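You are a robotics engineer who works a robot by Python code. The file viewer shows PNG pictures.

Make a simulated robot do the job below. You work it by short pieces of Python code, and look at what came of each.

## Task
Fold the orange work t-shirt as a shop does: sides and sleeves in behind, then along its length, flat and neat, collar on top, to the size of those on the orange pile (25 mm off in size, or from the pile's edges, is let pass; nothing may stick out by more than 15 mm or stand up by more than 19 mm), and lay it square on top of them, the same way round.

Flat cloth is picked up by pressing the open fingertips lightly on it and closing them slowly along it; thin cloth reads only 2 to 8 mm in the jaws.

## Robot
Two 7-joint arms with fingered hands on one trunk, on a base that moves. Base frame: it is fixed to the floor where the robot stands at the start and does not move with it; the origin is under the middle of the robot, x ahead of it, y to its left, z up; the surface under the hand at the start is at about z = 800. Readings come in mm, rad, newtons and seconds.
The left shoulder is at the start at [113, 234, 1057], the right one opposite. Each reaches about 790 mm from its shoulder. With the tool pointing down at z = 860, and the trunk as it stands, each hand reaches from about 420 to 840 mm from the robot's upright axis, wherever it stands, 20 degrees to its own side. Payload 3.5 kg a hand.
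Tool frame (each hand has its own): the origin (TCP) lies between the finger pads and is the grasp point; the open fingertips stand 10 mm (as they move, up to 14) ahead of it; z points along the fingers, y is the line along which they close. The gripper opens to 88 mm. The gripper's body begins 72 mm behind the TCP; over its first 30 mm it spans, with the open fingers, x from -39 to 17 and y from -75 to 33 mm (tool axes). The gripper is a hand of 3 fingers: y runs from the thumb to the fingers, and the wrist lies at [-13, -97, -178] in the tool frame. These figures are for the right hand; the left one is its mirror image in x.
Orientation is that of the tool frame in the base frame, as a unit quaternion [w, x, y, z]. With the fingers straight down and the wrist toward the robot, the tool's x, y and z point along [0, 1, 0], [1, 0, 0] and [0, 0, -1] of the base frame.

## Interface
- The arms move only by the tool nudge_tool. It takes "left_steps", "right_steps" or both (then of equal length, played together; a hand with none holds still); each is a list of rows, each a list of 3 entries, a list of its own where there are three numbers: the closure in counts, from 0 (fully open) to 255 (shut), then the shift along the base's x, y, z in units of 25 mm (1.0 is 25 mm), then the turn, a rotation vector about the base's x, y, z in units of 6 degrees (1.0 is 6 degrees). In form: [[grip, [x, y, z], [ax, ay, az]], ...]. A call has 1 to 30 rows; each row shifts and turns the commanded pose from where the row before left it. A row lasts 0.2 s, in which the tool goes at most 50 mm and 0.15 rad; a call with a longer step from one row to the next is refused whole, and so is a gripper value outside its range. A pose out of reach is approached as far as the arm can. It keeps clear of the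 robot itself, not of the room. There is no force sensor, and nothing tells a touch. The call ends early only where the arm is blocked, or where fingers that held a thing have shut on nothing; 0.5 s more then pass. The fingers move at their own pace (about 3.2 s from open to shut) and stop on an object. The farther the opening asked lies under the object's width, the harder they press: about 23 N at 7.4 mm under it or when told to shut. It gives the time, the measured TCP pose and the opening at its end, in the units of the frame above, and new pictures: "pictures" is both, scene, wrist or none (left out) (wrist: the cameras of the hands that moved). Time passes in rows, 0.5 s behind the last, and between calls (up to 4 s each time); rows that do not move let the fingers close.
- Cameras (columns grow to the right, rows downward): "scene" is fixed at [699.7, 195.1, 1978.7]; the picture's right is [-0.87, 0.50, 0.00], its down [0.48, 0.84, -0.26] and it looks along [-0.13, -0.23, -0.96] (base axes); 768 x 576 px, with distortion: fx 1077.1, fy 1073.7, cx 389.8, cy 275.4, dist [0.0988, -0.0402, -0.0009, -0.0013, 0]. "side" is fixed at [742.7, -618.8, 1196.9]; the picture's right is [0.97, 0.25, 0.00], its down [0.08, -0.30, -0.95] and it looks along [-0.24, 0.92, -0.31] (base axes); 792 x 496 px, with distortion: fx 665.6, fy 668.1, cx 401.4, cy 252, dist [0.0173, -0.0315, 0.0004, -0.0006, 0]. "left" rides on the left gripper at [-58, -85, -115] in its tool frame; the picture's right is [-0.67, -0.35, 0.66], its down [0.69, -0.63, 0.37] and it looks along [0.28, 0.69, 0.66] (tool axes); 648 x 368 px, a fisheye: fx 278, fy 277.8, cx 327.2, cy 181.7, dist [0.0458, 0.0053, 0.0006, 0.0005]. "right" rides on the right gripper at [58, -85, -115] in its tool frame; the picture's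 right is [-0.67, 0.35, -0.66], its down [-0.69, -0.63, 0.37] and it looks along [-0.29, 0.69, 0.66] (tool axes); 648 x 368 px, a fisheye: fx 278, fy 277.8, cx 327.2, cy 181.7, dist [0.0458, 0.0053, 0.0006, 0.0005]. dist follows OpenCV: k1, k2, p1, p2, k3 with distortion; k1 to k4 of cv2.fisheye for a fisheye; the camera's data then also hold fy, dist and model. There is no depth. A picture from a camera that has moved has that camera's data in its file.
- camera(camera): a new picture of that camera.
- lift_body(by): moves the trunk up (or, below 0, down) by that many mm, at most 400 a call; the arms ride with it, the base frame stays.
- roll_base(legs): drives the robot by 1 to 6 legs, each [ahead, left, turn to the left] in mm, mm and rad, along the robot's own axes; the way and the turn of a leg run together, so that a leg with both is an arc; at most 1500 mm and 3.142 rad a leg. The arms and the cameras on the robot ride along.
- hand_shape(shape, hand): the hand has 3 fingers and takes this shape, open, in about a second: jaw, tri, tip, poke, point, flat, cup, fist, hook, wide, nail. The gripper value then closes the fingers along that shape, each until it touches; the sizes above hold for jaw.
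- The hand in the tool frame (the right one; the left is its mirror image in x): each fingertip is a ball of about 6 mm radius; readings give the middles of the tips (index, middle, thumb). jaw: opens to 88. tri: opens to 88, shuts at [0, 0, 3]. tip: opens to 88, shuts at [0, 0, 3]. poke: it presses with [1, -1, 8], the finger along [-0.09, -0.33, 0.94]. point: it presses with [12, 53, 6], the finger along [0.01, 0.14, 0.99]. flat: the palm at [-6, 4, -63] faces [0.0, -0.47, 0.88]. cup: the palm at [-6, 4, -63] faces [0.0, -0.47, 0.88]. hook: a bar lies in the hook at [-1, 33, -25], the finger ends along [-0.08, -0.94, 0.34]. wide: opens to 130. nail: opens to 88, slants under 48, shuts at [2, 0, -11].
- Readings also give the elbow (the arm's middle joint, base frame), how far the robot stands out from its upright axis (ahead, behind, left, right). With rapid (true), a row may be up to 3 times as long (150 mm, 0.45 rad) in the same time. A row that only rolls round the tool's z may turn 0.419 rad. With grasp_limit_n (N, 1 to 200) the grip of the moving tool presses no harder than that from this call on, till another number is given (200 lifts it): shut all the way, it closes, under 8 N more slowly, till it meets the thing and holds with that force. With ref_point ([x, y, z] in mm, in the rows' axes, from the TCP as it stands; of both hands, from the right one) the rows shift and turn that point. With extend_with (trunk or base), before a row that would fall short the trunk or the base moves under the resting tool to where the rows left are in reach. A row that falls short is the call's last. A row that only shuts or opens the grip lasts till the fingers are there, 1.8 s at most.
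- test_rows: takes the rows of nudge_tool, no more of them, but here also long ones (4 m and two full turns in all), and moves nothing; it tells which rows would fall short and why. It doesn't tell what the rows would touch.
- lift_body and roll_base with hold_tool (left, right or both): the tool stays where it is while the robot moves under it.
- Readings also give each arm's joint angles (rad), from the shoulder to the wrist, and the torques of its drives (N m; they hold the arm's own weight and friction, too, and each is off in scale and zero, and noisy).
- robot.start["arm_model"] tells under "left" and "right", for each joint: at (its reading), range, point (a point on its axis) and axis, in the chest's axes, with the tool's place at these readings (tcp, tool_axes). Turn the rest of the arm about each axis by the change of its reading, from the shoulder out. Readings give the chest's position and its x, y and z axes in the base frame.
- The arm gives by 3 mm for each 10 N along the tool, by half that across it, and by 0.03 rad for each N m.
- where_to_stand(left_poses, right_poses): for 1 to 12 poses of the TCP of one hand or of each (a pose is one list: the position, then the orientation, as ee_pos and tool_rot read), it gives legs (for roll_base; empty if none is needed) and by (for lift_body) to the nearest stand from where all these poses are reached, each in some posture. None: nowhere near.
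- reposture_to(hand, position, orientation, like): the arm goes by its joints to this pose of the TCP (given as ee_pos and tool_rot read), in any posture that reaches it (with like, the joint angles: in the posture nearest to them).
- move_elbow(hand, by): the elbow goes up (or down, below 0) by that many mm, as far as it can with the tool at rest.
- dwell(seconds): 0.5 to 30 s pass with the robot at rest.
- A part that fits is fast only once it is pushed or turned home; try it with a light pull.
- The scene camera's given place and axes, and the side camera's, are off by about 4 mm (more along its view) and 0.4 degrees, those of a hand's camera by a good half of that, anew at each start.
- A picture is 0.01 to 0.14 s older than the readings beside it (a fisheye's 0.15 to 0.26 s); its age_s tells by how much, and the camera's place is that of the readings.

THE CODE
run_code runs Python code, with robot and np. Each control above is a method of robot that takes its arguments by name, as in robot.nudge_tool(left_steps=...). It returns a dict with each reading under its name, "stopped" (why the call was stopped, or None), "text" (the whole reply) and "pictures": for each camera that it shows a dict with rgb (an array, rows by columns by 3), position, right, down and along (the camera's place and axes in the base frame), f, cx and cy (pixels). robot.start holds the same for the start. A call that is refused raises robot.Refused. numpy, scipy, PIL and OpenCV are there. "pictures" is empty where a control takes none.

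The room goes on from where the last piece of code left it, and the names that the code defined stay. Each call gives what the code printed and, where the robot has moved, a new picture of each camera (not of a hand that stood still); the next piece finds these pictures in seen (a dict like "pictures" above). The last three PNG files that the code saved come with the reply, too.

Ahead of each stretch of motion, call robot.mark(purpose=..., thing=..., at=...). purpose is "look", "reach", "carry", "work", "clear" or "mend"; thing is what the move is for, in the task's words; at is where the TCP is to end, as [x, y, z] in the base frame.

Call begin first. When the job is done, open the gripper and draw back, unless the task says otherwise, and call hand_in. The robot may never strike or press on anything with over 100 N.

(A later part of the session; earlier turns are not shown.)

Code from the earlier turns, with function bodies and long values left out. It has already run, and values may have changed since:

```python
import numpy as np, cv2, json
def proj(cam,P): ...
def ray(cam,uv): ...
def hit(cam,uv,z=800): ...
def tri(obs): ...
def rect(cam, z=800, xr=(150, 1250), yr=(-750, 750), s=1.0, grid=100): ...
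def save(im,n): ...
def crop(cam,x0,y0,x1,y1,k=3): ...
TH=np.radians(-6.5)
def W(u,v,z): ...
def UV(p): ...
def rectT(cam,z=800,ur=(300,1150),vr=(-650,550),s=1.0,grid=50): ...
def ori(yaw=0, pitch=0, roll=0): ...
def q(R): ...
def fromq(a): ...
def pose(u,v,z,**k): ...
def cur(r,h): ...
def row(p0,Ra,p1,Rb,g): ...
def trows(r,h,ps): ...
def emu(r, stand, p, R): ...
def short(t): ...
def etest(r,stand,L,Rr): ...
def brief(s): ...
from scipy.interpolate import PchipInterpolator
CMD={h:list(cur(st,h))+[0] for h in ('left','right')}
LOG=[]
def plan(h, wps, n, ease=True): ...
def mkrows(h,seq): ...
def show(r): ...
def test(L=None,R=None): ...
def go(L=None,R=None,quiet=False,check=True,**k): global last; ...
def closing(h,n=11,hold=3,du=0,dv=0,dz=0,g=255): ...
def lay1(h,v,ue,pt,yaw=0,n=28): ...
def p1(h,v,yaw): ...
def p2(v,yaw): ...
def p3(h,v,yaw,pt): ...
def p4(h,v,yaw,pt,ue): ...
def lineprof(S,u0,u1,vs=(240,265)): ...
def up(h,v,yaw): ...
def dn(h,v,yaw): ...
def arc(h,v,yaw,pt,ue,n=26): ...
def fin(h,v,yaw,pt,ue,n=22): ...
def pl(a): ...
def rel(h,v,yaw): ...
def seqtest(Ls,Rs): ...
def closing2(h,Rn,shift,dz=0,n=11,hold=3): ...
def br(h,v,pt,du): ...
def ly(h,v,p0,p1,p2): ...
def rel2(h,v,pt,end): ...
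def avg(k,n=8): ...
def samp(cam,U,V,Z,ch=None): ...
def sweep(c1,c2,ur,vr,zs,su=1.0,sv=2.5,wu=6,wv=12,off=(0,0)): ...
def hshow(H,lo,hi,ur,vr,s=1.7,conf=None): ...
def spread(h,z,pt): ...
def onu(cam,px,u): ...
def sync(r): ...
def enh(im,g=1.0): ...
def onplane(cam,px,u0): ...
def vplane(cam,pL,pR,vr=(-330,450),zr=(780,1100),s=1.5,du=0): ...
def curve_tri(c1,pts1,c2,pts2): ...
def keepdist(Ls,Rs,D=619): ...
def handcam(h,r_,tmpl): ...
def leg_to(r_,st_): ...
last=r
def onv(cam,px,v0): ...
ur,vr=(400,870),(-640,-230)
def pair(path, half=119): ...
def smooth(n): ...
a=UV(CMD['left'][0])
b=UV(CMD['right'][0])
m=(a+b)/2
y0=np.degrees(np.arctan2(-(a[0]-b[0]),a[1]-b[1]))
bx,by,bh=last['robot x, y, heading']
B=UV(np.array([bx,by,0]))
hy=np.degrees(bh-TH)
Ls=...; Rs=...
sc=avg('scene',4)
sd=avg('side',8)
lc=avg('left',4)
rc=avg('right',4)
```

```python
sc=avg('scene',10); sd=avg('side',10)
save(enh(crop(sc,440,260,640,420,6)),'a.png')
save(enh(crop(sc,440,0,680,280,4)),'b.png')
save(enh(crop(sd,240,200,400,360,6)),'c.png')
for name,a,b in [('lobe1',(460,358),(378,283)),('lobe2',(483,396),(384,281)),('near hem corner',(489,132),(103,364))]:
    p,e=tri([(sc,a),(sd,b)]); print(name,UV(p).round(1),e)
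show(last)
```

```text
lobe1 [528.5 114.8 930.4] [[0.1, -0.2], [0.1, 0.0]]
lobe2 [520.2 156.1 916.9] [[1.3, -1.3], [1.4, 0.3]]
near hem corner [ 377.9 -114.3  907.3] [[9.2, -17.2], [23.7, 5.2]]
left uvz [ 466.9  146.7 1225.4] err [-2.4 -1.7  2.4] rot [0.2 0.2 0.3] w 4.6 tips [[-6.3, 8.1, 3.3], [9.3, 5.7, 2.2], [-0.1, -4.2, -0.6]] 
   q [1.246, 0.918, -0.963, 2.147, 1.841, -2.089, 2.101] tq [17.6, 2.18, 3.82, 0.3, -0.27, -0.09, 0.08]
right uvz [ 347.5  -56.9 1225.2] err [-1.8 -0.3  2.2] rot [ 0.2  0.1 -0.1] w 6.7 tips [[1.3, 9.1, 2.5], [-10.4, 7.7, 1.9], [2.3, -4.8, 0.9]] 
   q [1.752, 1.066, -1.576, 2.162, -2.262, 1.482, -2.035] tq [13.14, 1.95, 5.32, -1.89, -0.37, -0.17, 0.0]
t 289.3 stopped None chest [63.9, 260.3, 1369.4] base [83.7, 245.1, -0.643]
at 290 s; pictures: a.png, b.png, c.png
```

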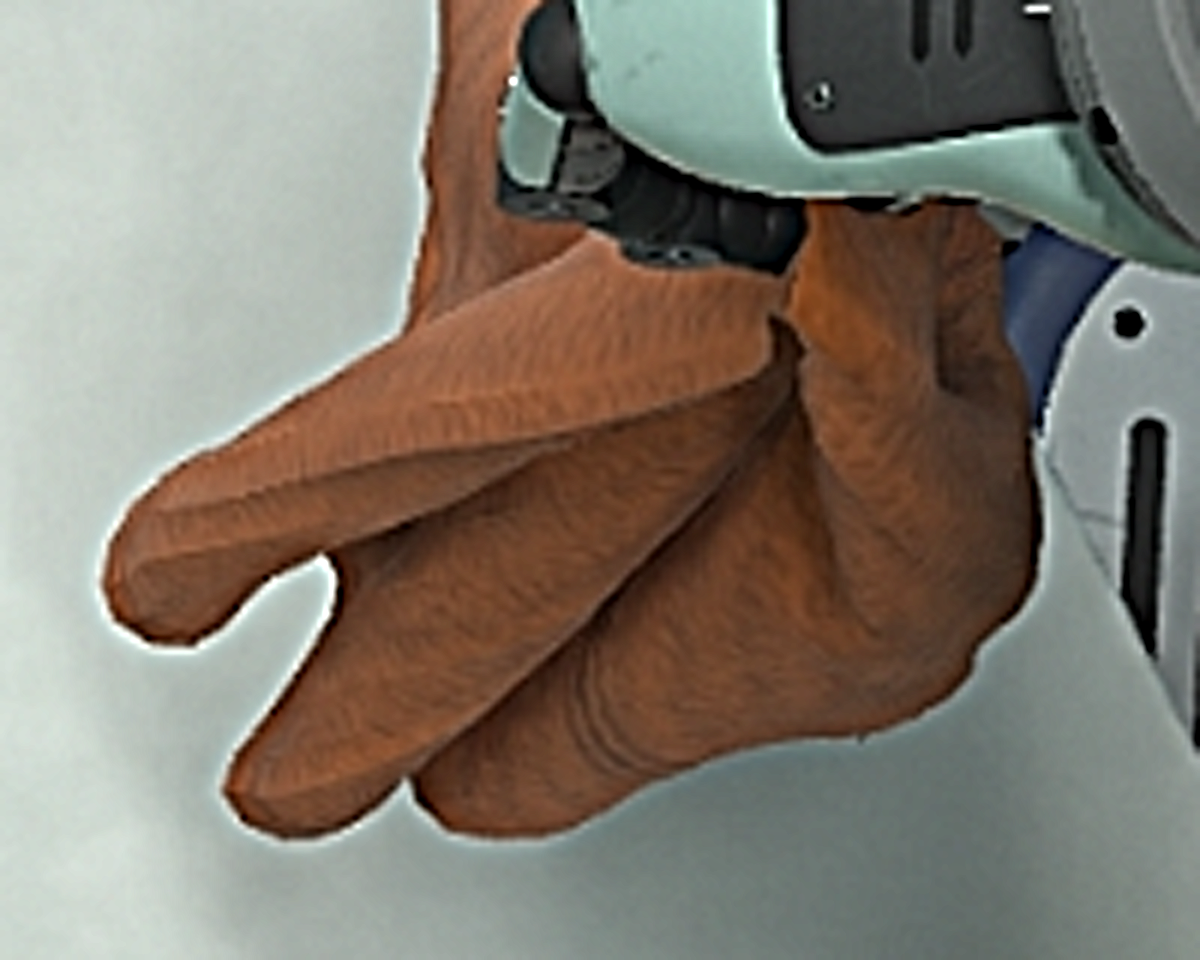

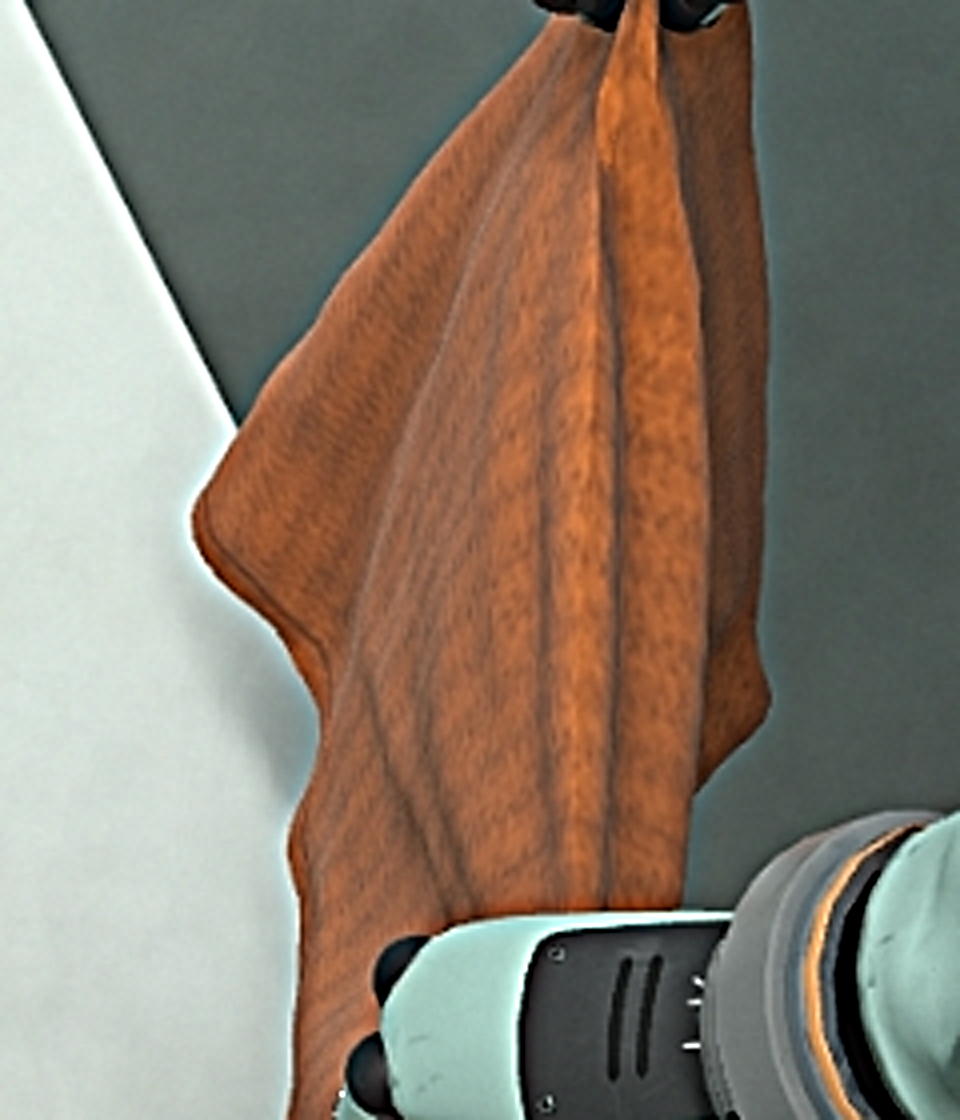

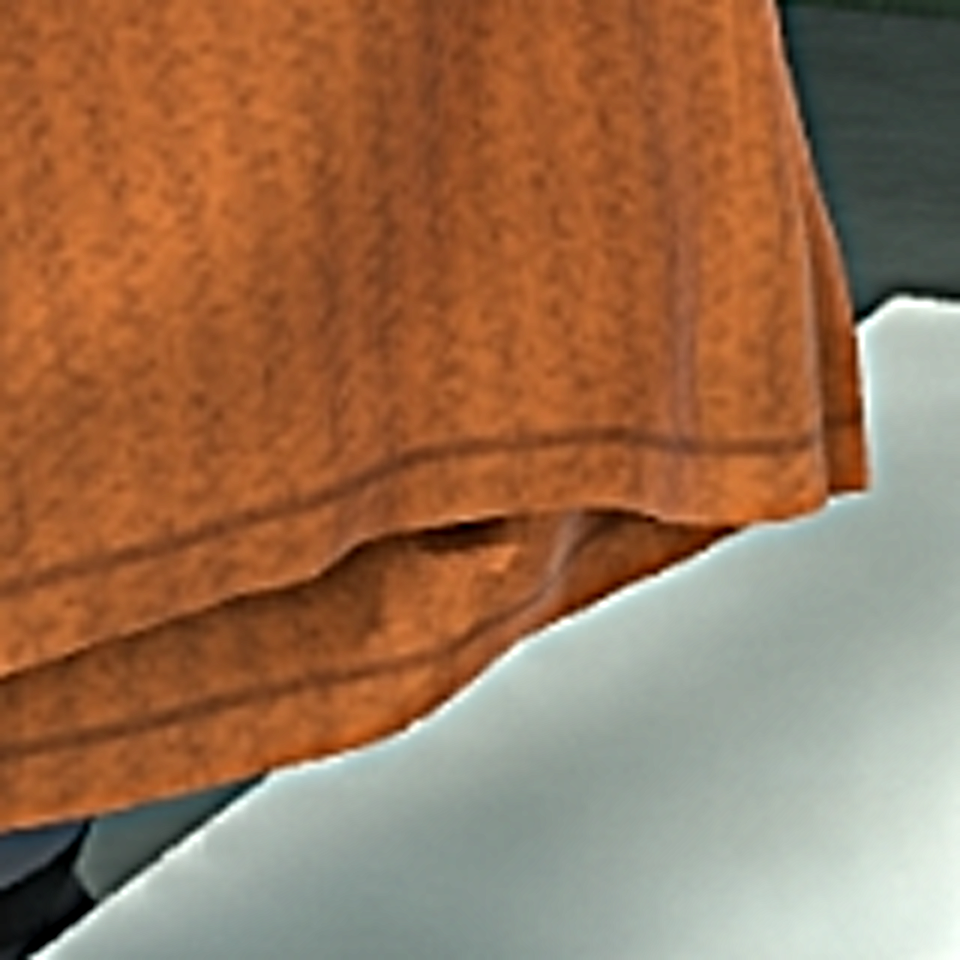

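```python
lg=leg_to(last,(-10,-430,0)); print(lg)
robot.mark(purpose='carry',thing='orange work t-shirt',at=W(400,-311,1223).tolist())
r=robot.roll_base(legs=[lg]); last=r; LOG.append(r); sync(r); show(r)
bx,by,bh=r['robot x, y, heading']; print(UV(np.array([bx,by,0])),np.degrees(bh-TH))
```

```text
[116.96247428747616, -684.2841114480644, 0.5295535986203685]
left uvz [ 394.5 -324.2 1225.7] err [0. 0. 0.] rot [0. 0. 0.] w 4.6 tips [[-6.3, 8.1, 3.3], [9.3, 5.7, 2.2], [-0.1, -4.2, -0.6]] 
   q [1.246, 0.918, -0.962, 2.147, 1.841, -2.087, 2.101] tq [17.9, 2.75, 4.1, 0.22, -0.28, -0.19, 0.09]
right uvz [ 390.8 -560.6 1224.6] err [0. 0. 0.] rot [0. 0. 0.] w 4.8 tips [[3.9, 9.7, 3.1], [-8.9, 6.8, 2.3], [5.2, -4.4, 1.0]] 
   q [1.752, 1.066, -1.578, 2.164, -2.262, 1.482, -2.033] tq [13.42, 3.05, 5.7, -2.23, -0.4, -0.11, 0.03]
t 294.0 stopped None chest [-89.7, -427.0, 1369.4] base [-62.0, -426.0, -0.126]
[ -13.37688599 -430.28020977    0.        ] -0.7192682186483723
at 294 s; pictures: scene, right, left, side
```

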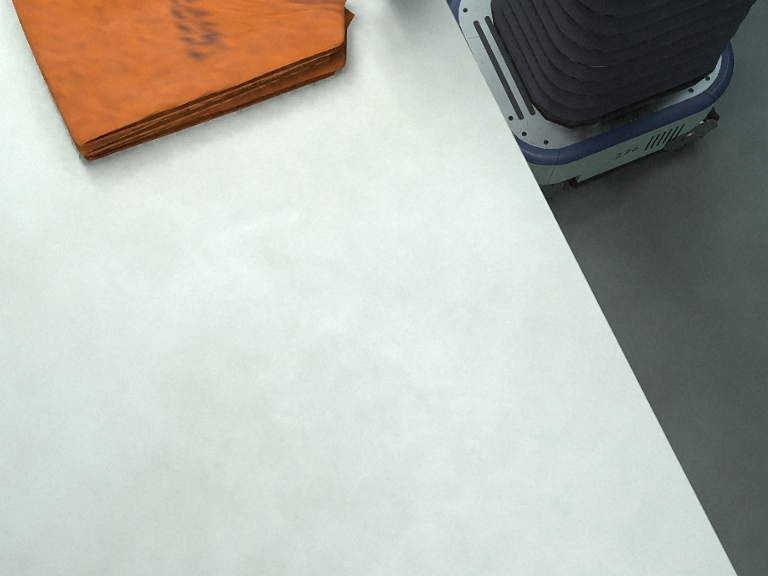

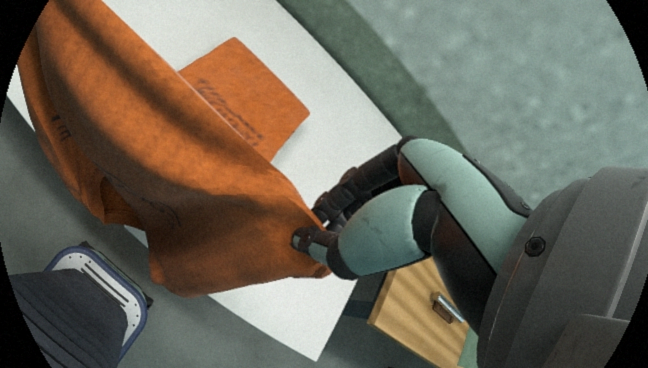

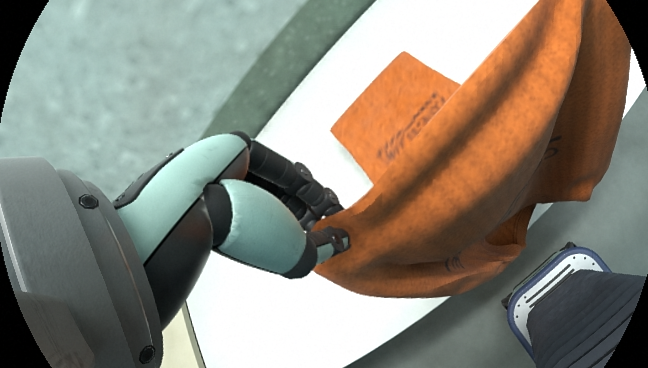

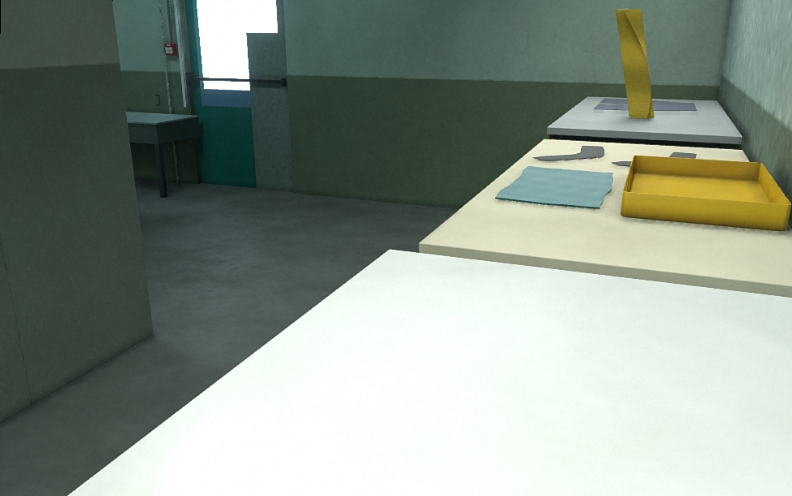

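```python
robot.mark(purpose='carry',thing='orange work t-shirt',at=W(806,-312,870).tolist())
r=robot.lift_body(by=-55); last=r; LOG.append(r); sync(r)
a=UV(CMD['left'][0]); b=UV(CMD['right'][0]); m=(a+b)/2; y0=np.degrees(np.arctan2(-(a[0]-b[0]),a[1]-b[1])); print(m,y0)
f=smooth(8)
path=[(m[0]+(425-m[0])*x,m[1]+(-431-m[1])*x,m[2]+(1138-m[2])*x,y0*(1-x),-10) for x in f]
Ls,Rs=pair(path,118.5)
r=go(Ls,Rs)
```

```text
[ 391.31375173 -440.78545825 1170.8       ] -1.0179400978153923
left uvz [ 425.8 -312.2 1136.7] err [ 0.8  0.3 -1.3] rot [-0.2  0.  -0.2] w 4.6 tips [[-6.3, 8.1, 3.3], [9.3, 5.7, 2.2], [-0.1, -4.2, -0.6]] 
   q [1.491, 1.025, -1.377, 2.07, 1.642, -1.602, 1.923] tq [18.04, 2.44, 4.24, -0.66, -0.21, -0.14, 0.07]
right uvz [ 426.4 -549.6 1137.9] err [ 1.4 -0.1 -0.1] rot [-0.2  0.1  0.2] w 4.8 tips [[3.9, 9.7, 3.1], [-8.9, 6.8, 2.3], [5.2, -4.4, 1.0]] 
   q [1.716, 0.977, -1.634, 2.03, -2.295, 1.393, -2.039] tq [13.51, 3.33, 5.37, -2.17, -0.4, -0.13, 0.01]
t 298.8 stopped None chest [-86.1, -425.9, 1315.8] base [-62.0, -425.9, -0.126]
at 299 s; pictures: scene, right, left, side
```

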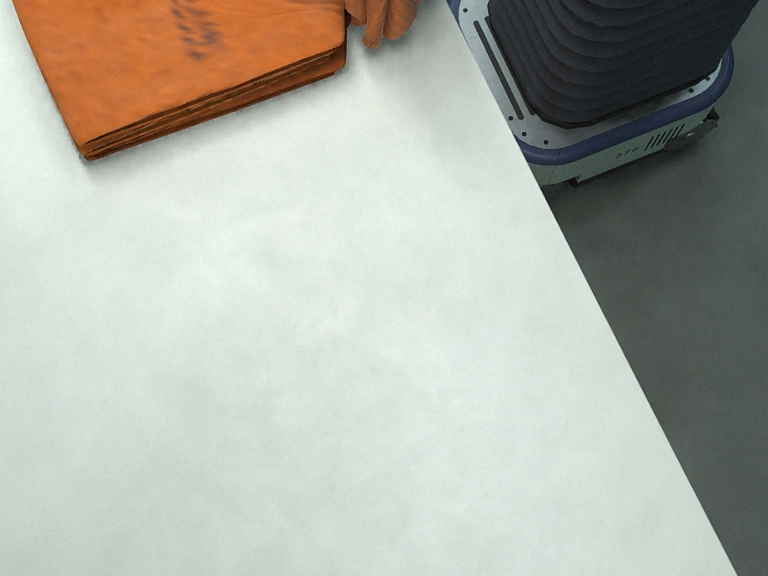

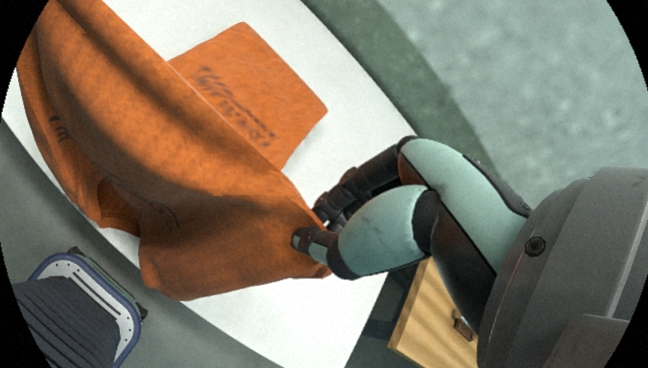

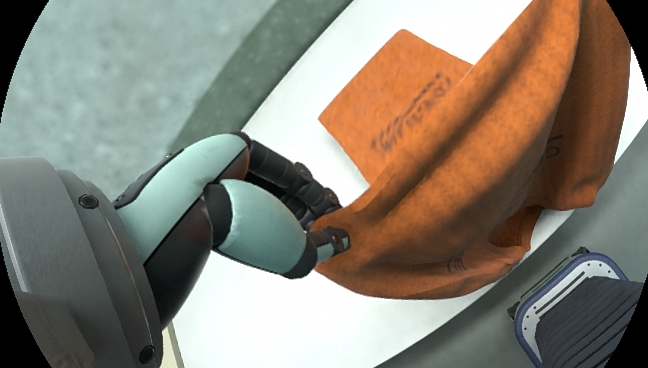

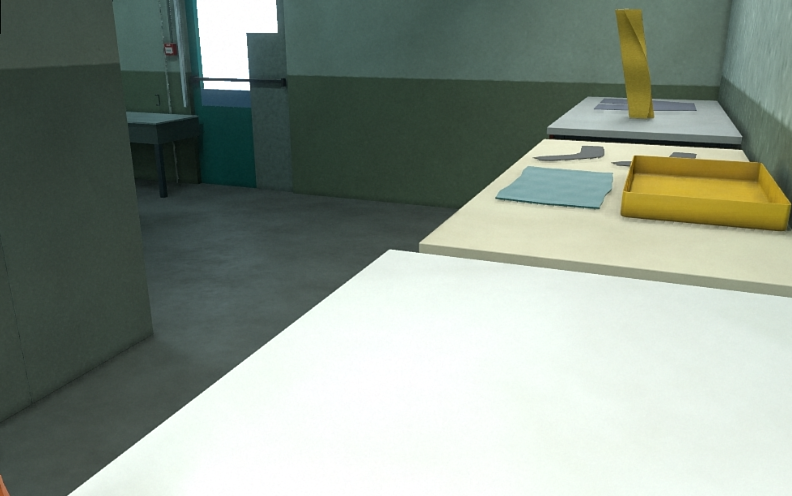

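```python
r=robot.lift_body(by=-20); last=r; LOG.append(r); sync(r)
lg=leg_to(last,(85,-430,0)); print(lg)
r=robot.roll_base(legs=[lg]); last=r; LOG.append(r); sync(r); show(r)
bx,by,bh=r['robot x, y, heading']; print(UV(np.array([bx,by,0])),np.degrees(bh-TH))
sc=avg('scene',4)
save(enh(crop(sc,220,0,460,140,5)),'a.png')
```

```text
[98.28649419767655, 0.7864694188353406, 0.012553598620368575]
left uvz [ 526.8 -306.2 1115.9] err [0. 0. 0.] rot [0. 0. 0.] w 4.6 tips [[-6.3, 8.1, 3.3], [9.3, 5.7, 2.2], [-0.1, -4.2, -0.6]] 
   q [1.555, 1.038, -1.442, 2.084, 1.642, -1.553, 1.93] tq [18.36, 2.23, 4.06, -0.59, -0.32, -0.14, 0.04]
right uvz [ 530.4 -543.5 1116.2] err [0. 0. 0.] rot [0. 0. 0.] w 4.8 tips [[3.9, 9.7, 3.1], [-8.9, 6.8, 2.3], [5.2, -4.4, 1.0]] 
   q [1.773, 0.981, -1.688, 2.044, -2.269, 1.351, -2.0] tq [13.62, 3.59, 5.59, -2.22, -0.4, -0.08, -0.01]
t 302.0 stopped None chest [19.4, -438.2, 1295.1] base [33.4, -438.7, -0.116]
[  82.84754986 -432.09898575    0.        ] -0.1463104235175494
at 303 s; pictures: scene, right, left, side, a.png
```

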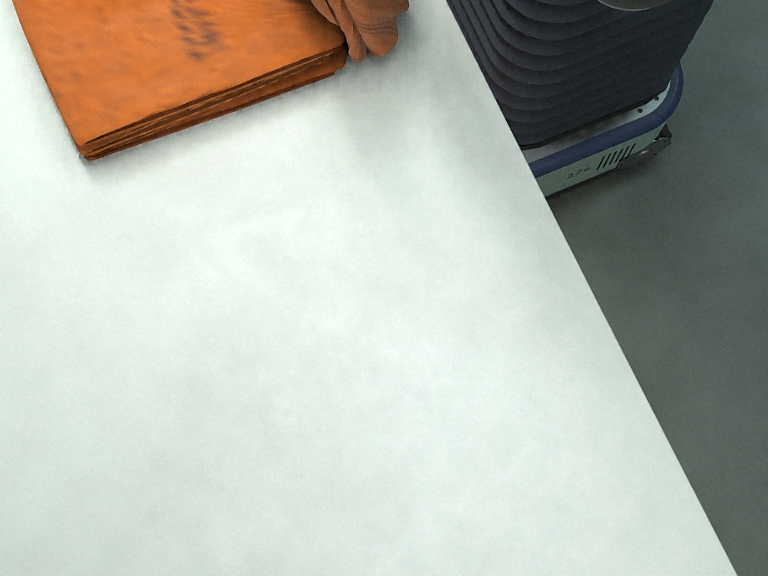

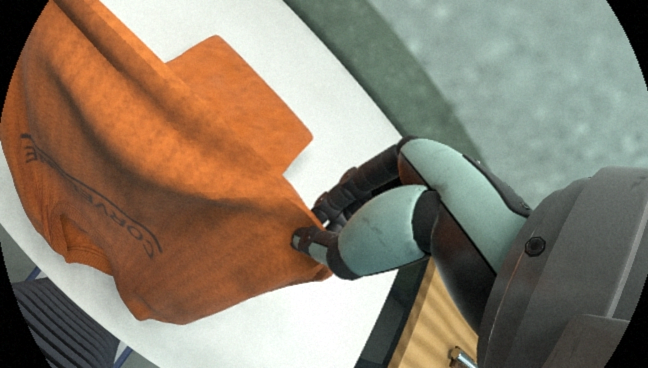

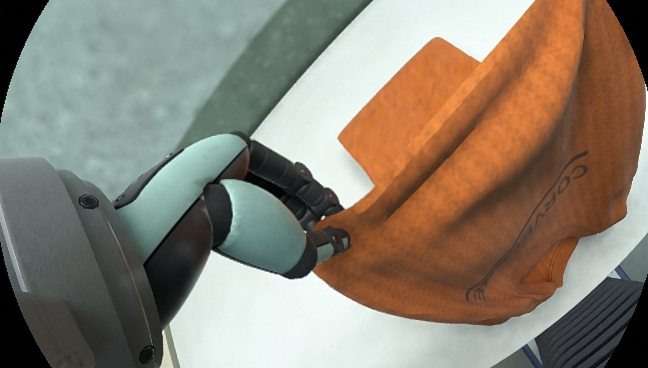

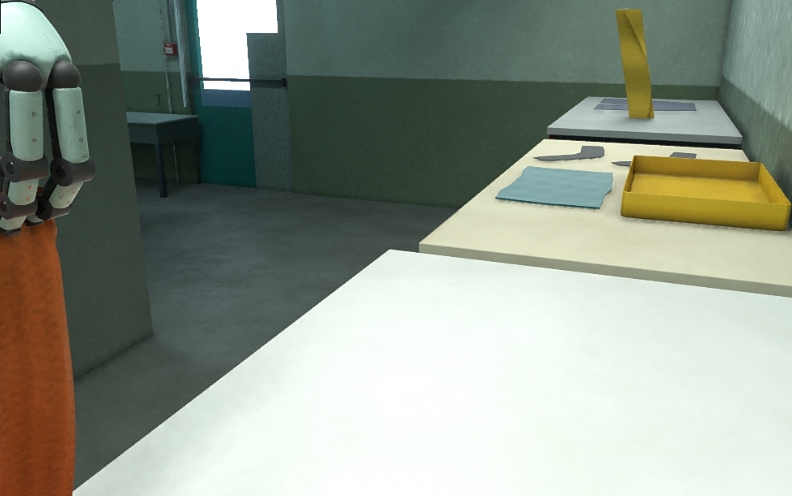

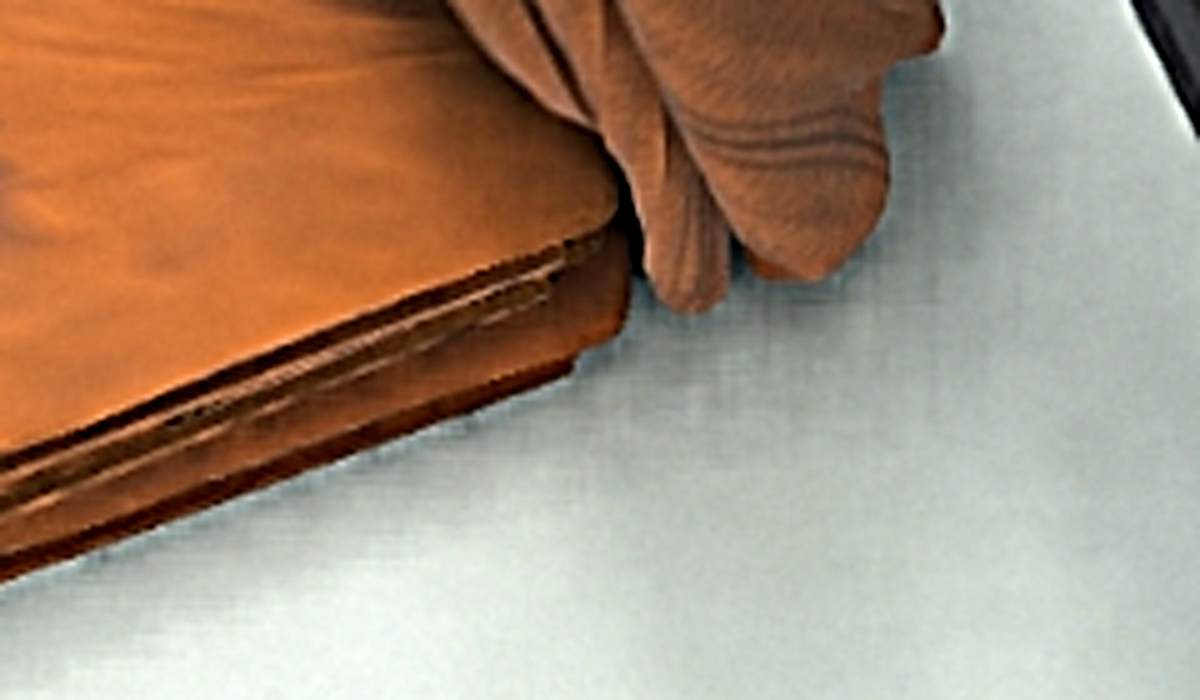

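```python
import inspect
print(CMD)
show(last)
```

```text
{'left': [array([ 488.7, -363.9, 1115.9]), Rotation.from_matrix(array([[ 0.10037179,  0.97908909, -0.17694651],
                            [ 0.99494447, -0.09936409,  0.01456976],
                            [-0.00331703, -0.17751434, -0.98411262]])), 255], 'right': [array([ 465.5, -600.1, 1116.2]), Rotation.from_matrix(array([[ 0.09757227,  0.97936612, -0.17697928],
                            [ 0.99522372, -0.09656442,  0.01431984],
                            [-0.00306554, -0.17753119, -0.9841104 ]])), 255]}
left uvz [ 526.8 -306.2 1115.9] err [0. 0. 0.] rot [0. 0. 0.] w 4.6 tips [[-6.3, 8.1, 3.3], [9.3, 5.7, 2.2], [-0.1, -4.2, -0.6]] 
   q [1.555, 1.038, -1.442, 2.084, 1.642, -1.553, 1.93] tq [18.36, 2.23, 4.06, -0.59, -0.32, -0.14, 0.04]
right uvz [ 530.4 -543.5 1116.2] err [0. 0. 0.] rot [0. 0. 0.] w 4.8 tips [[3.9, 9.7, 3.1], [-8.9, 6.8, 2.3], [5.2, -4.4, 1.0]] 
   q [1.773, 0.981, -1.688, 2.044, -2.269, 1.351, -2.0] tq [13.62, 3.59, 5.59, -2.22, -0.4, -0.08, -0.01]
t 302.0 stopped None chest [19.4, -438.2, 1295.1] base [33.4, -438.7, -0.116]
at 303 s; pictures: none, as the robot has not moved
```

```python
cs={k:robot.camera(camera=k)['pictures'][k] for k in ('scene','side','left','right')}
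save(cs['scene']['rgb'],'a.png')
save(np.vstack([cv2.resize(cs['left']['rgb'],None,fx=1.6,fy=1.6,interpolation=cv2.INTER_CUBIC),cv2.resize(cs['right']['rgb'],None,fx=1.6,fy=1.6,interpolation=cv2.INTER_CUBIC)]),'b.png')
save(cs['side']['rgb'],'c.png')
```

```text
at 303 s; pictures: a.png, b.png, c.png
```

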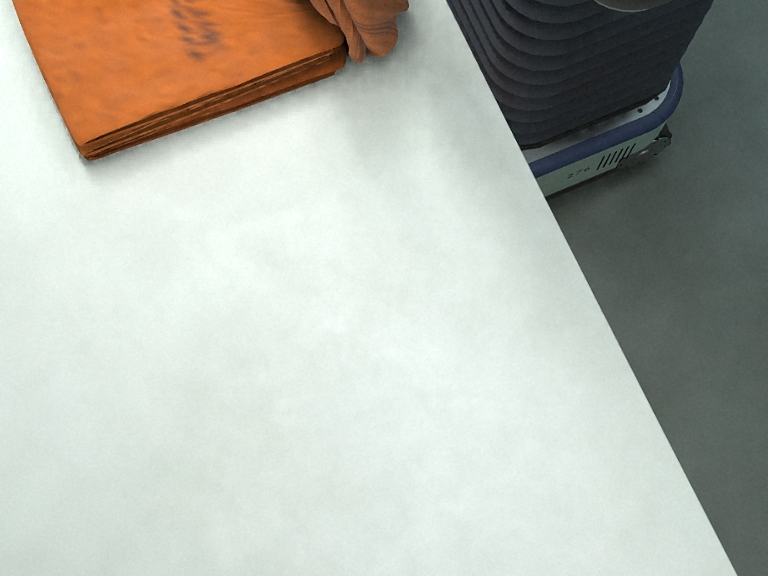

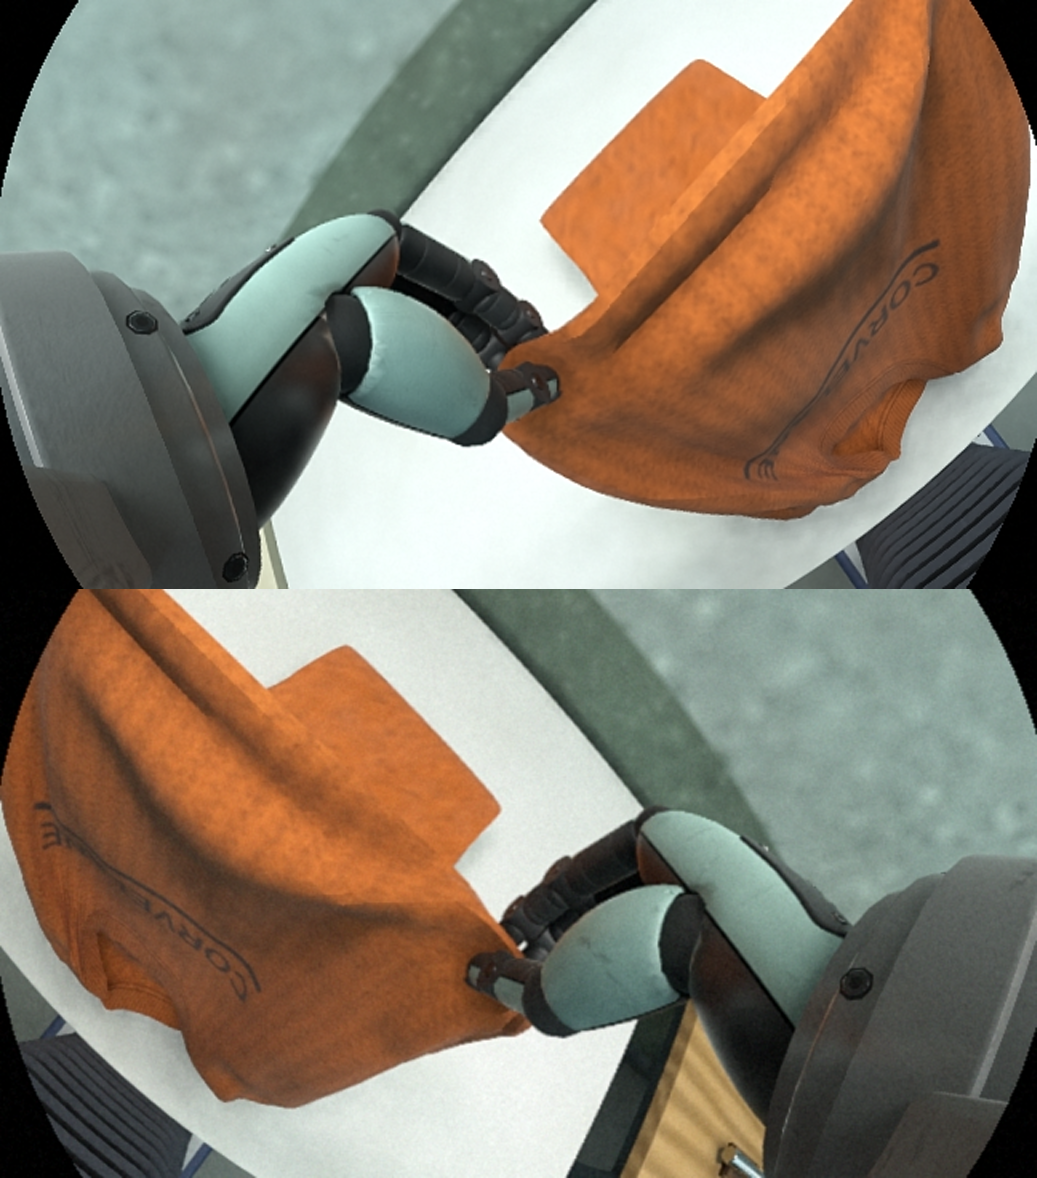

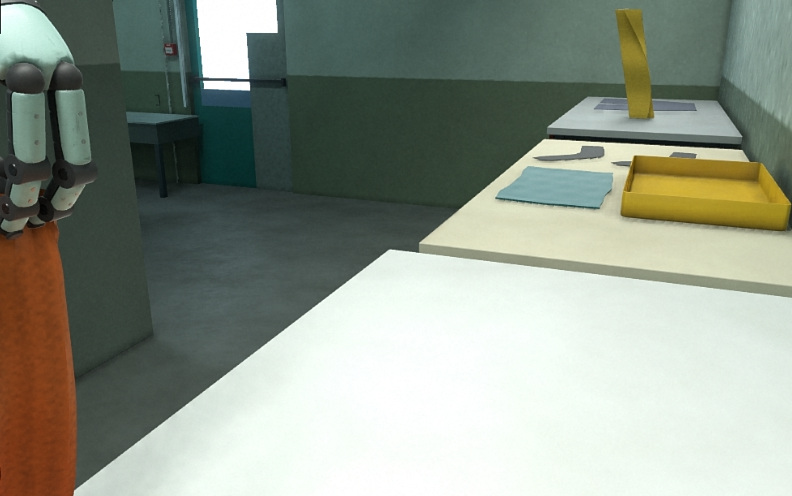

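```python
def midplan(wps,n,start=None,ease=True):
    a=UV(CMD['left'][0]);b=UV(CMD['right'][0]);m=(a+b)/2
    yaw0=np.degrees(np.arctan2(-(a[0]-b[0]),a[1]-b[1]))
    P=np.array([[*m,yaw0,start]]+[list(w) for w in wps],float)
    d=np.linalg.norm(np.diff(P[:,:3],axis=0),axis=1)+1e-3; s=np.r_[0,np.cumsum(d)]; s/=s[-1]
    t=np.arange(1,n+1)/n
    if ease:
        tt=np.linspace(0,1,400); vel=np.minimum(1,np.minimum(tt,1-tt)/0.2+0.15); c=np.r_[0,np.cumsum((vel[1:]+vel[:-1])/2)]; t=np.interp(t,tt,c/c[-1])
    return [tuple(x) for x in PchipInterpolator(s,P)(t)]
path=midplan([(585,-430,1046,0,-10),(685,-431,946,0,-5),(745,-431,896,0,0),(805,-431,868,0,0)],24,start=-10)
Ls,Rs=pair(path,118.7)
print(test(Ls,Rs))
```

```text
left hand would fall short: row 20, 21, 22, 23, 24 (row 20: the arm is stretched; short by 15.0 mm and 0.0 rad; the last pose is in reach with the trunk moved by -200.0 mm) | right hand would fall short: row 20, 21, 22, 23, 24 (row 20: the arm is stretched; short by 17.0 mm and 0.0 rad; the last pose is in reach with the trunk moved by -200.0 mm) |
at 303 s; pictures: scene, side
```

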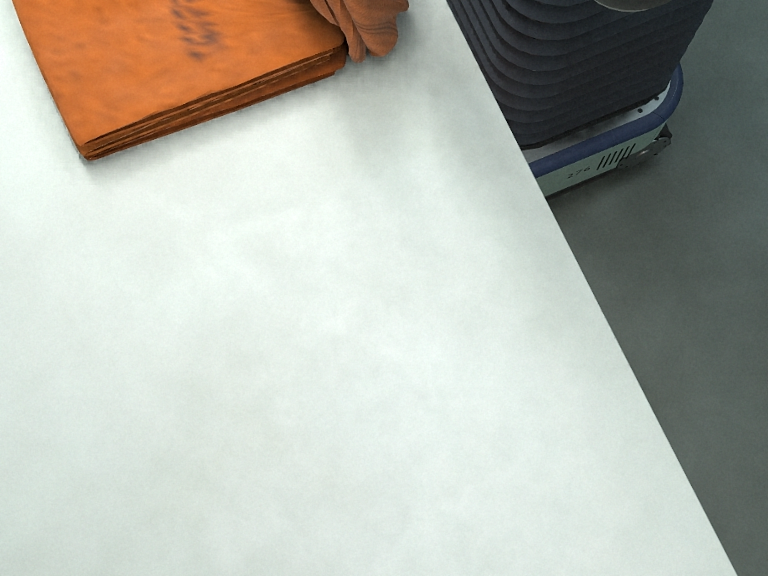

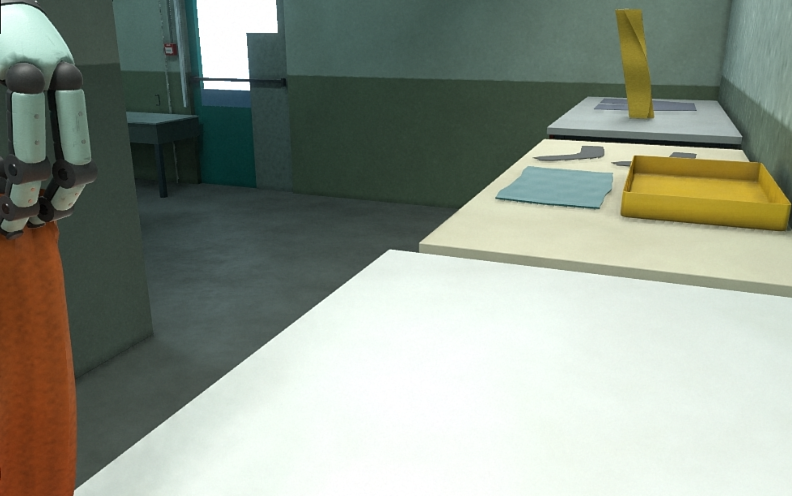

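```python
path=midplan([(590,-430,1046,0,-10),(685,-431,950,0,-5)],14,start=-10)
Ls,Rs=pair(path,118.7)
robot.mark(purpose='carry',thing='orange work t-shirt',at=[float(x) for x in Rs[-1][0]])
r=go(Ls,Rs)
```

```text
left uvz [ 681.4 -312.2  951.1] err [-3.6  0.1  1.1] rot [-0.1 -0.2 -0.2] w 4.6 tips [[-6.3, 8.1, 3.3], [9.3, 5.7, 2.2], [-0.1, -4.2, -0.6]] 
   q [1.25, 0.602, -1.447, 1.213, 1.21, -1.084, 1.419] tq [22.1, 2.6, 3.32, 0.5, -0.26, 0.0, 0.1]
right uvz [ 682.7 -549.7  950.6] err [-2.3 -0.   0.6] rot [-0.  -0.   0.1] w 4.8 tips [[3.9, 9.7, 3.1], [-8.9, 6.8, 2.3], [5.2, -4.4, 1.0]] 
   q [1.405, 0.578, -1.721, 1.189, -2.316, 0.925, -2.15] tq [17.03, 4.26, 5.05, -2.4, -0.42, -0.24, 0.05]
t 307.2 stopped None chest [15.5, -437.8, 1295.1] base [33.0, -438.7, -0.116]
at 307 s; pictures: scene, right, left, side
```

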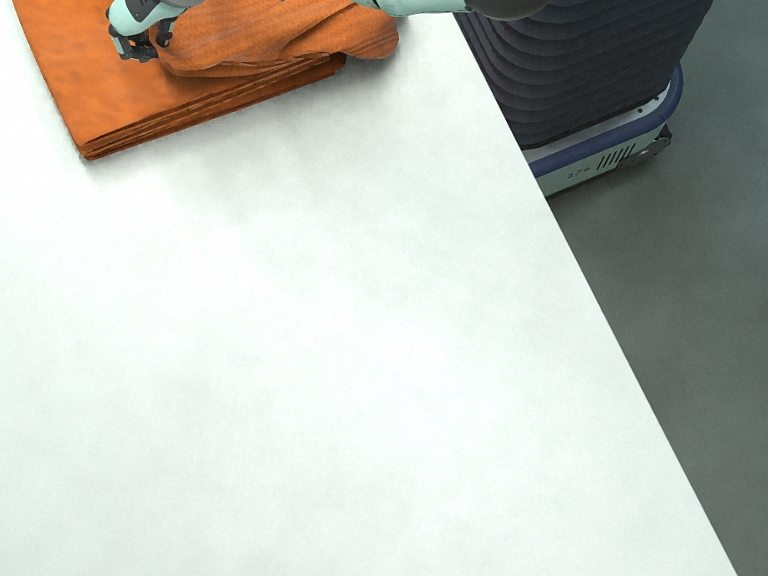

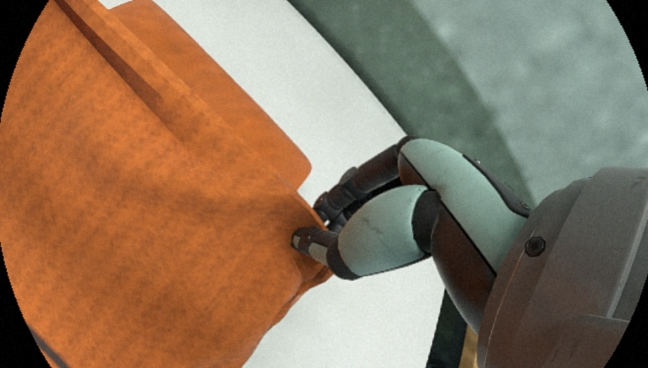

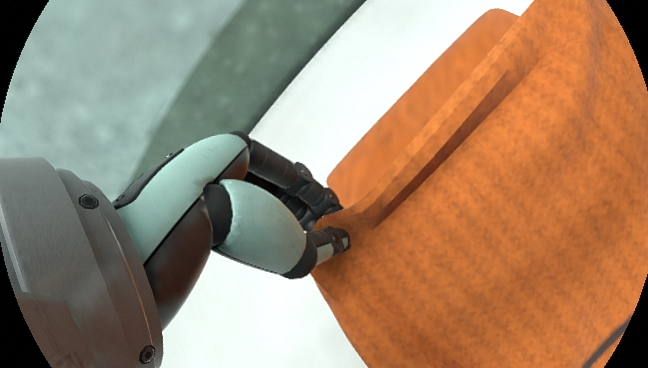

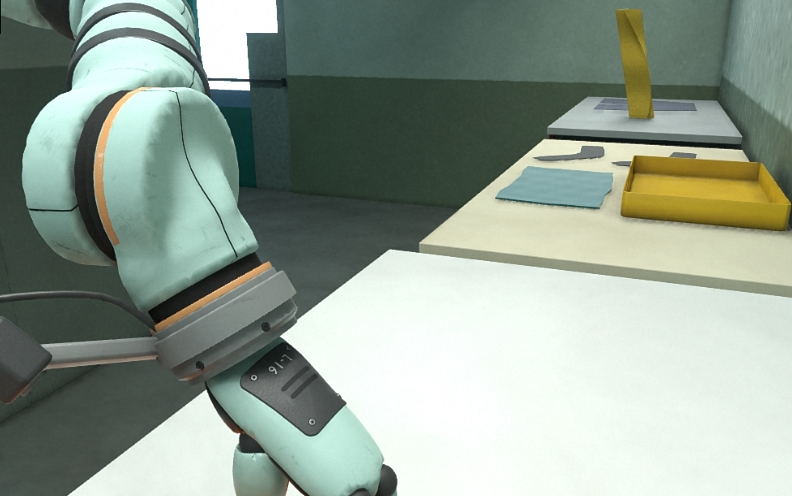

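```python
c=avg('scene',6)
save(enh(crop(c,40,0,440,180,3)),'a.png')
save(rectT(c,846,(350,880),(-520,-200),2.0),'b.png')
```

```text
at 307 s; pictures: a.png, b.png
```

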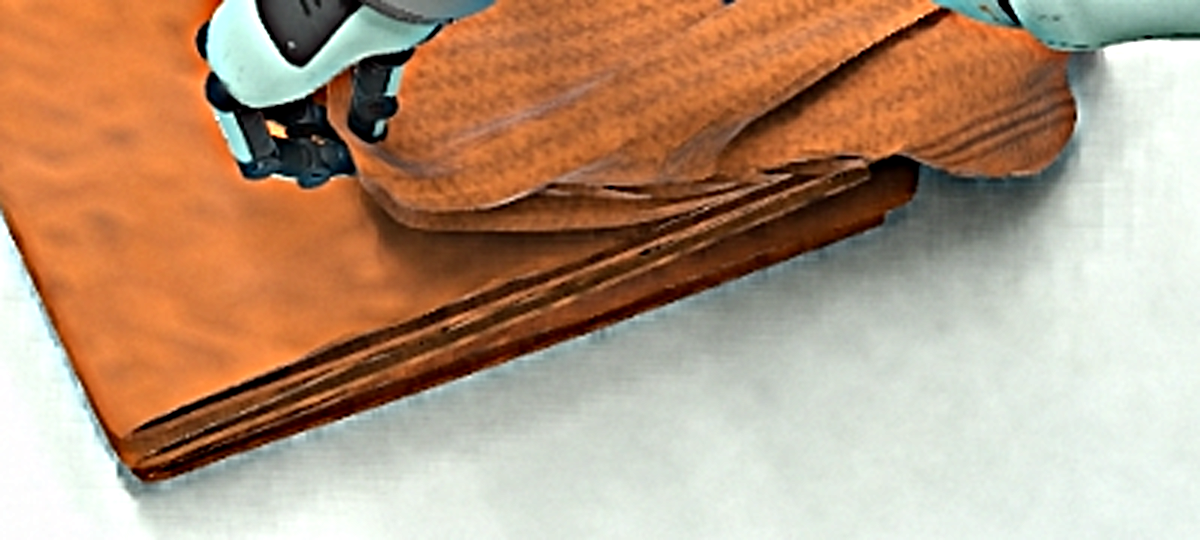

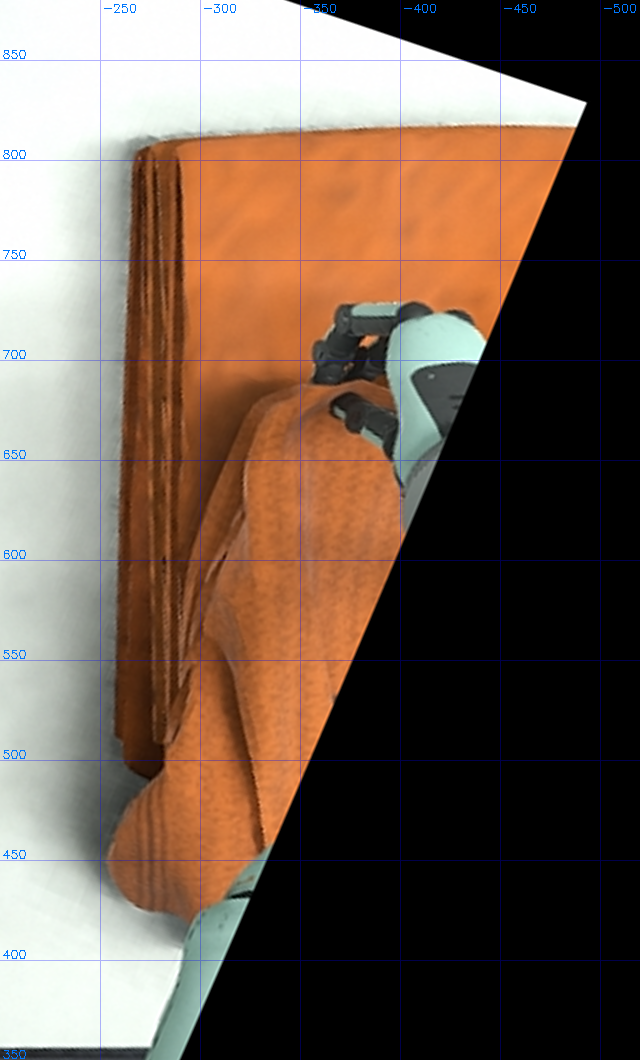

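```python
robot.mark(purpose='carry',thing='orange work t-shirt',at=[float(x) for x in W(805,-550,868)])
r=robot.lift_body(by=-185,hold_tool='both'); last=r; LOG.append(r); show(r); print(r['stopped']); sync(r)
for pe in (0,5):
    path=midplan([(745,-431,898,0,-2+pe/2),(800,-431,870,0,pe)],10,start=-5)
    Ls,Rs=pair(path,118.7)
    print(test(Ls,Rs))
print(r['left_elbow'],r['right_elbow'])
```

```text
left uvz [ 681.1 -312.1  952.3] err [-3.9  0.2  2.3] rot [-0.1 -0.1 -0.1] w 4.6 tips [[-6.3, 8.1, 3.3], [9.3, 5.7, 2.2], [-0.1, -4.2, -0.6]] 
   q [1.695, 0.956, -1.321, 1.698, 1.609, -1.527, 1.635] tq [19.37, 2.33, 4.14, -0.43, -0.39, -0.01, 0.04]
right uvz [ 681.6 -549.8  952.4] err [-3.4 -0.1  2.4] rot [ 0.  -0.1  0.1] w 4.8 tips [[3.9, 9.7, 3.1], [-8.9, 6.8, 2.3], [5.2, -4.4, 1.0]] 
   q [1.923, 0.955, -1.637, 1.686, -2.21, 1.299, -2.241] tq [14.77, 3.23, 5.45, -3.17, -0.46, -0.33, 0.03]
t 310.8 stopped None chest [67.3, -443.8, 1104.9] base [33.0, -438.7, -0.116]
None
every row is in reach | 
every row is in reach | 
[431.0, -106.0, 1151.0] [343.0, -838.0, 1202.0]
at 311 s; pictures: scene, side
```

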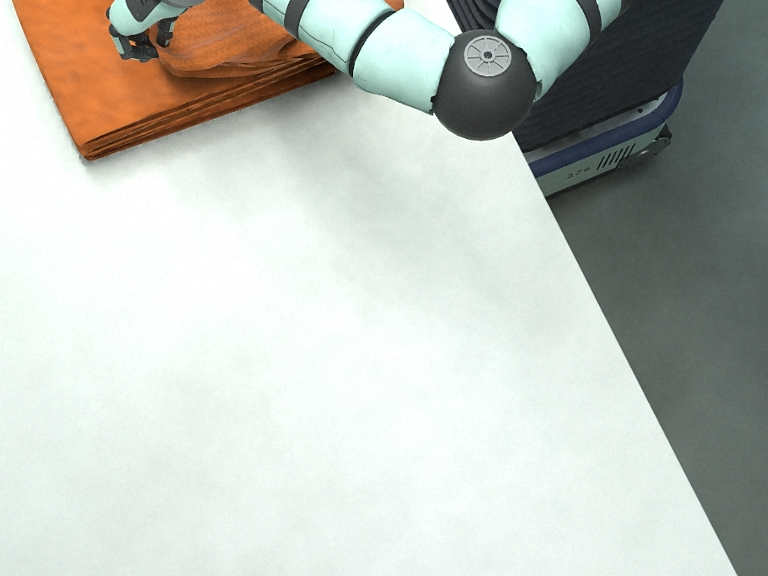

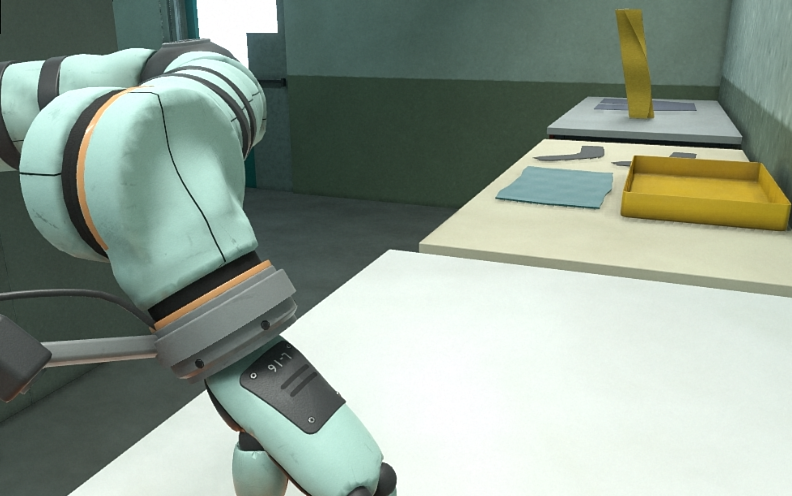

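```python
path=midplan([(745,-431,898,0,-2),(795,-431,872,0,0)],11,start=-5)
Ls,Rs=pair(path,118.7)
robot.mark(purpose='carry',thing='orange work t-shirt',at=[float(x) for x in Rs[-1][0]])
r=go(Ls,Rs)
c=avg('scene',6)
save(enh(crop(c,40,0,440,180,3)),'a.png')
save(rectT(c,850,(350,880),(-520,-200),2.0),'b.png')
```

```text
left uvz [ 793.1 -312.7  874. ] err [-1.9 -0.4  2. ] rot [ 0.3 -0.3  0.2] w 4.6 tips [[-6.3, 8.1, 3.3], [9.0, 6.2, 2.7], [-0.1, -4.2, -0.6]] 
   q [1.566, 0.648, -1.302, 1.079, 1.349, -1.197, 1.255] tq [19.58, 2.29, 2.54, -0.67, -0.34, 0.08, 0.08]
right uvz [ 793.5 -549.4  876.6] err [-1.5  0.3  4.6] rot [ 0.   0.2 -0.1] w 4.4 tips [[6.3, 9.6, 3.0], [-8.9, 6.8, 2.3], [5.2, -4.4, 1.0]] 
   q [1.728, 0.648, -1.62, 1.061, -2.175, 1.025, -2.414] tq [11.15, 3.04, 2.03, -2.59, -0.42, -0.32, 0.03]
t 313.8 stopped None chest [63.0, -443.3, 1105.4] base [32.9, -438.6, -0.116]
at 315 s; pictures: scene, right, left, side, a.png, b.png
```

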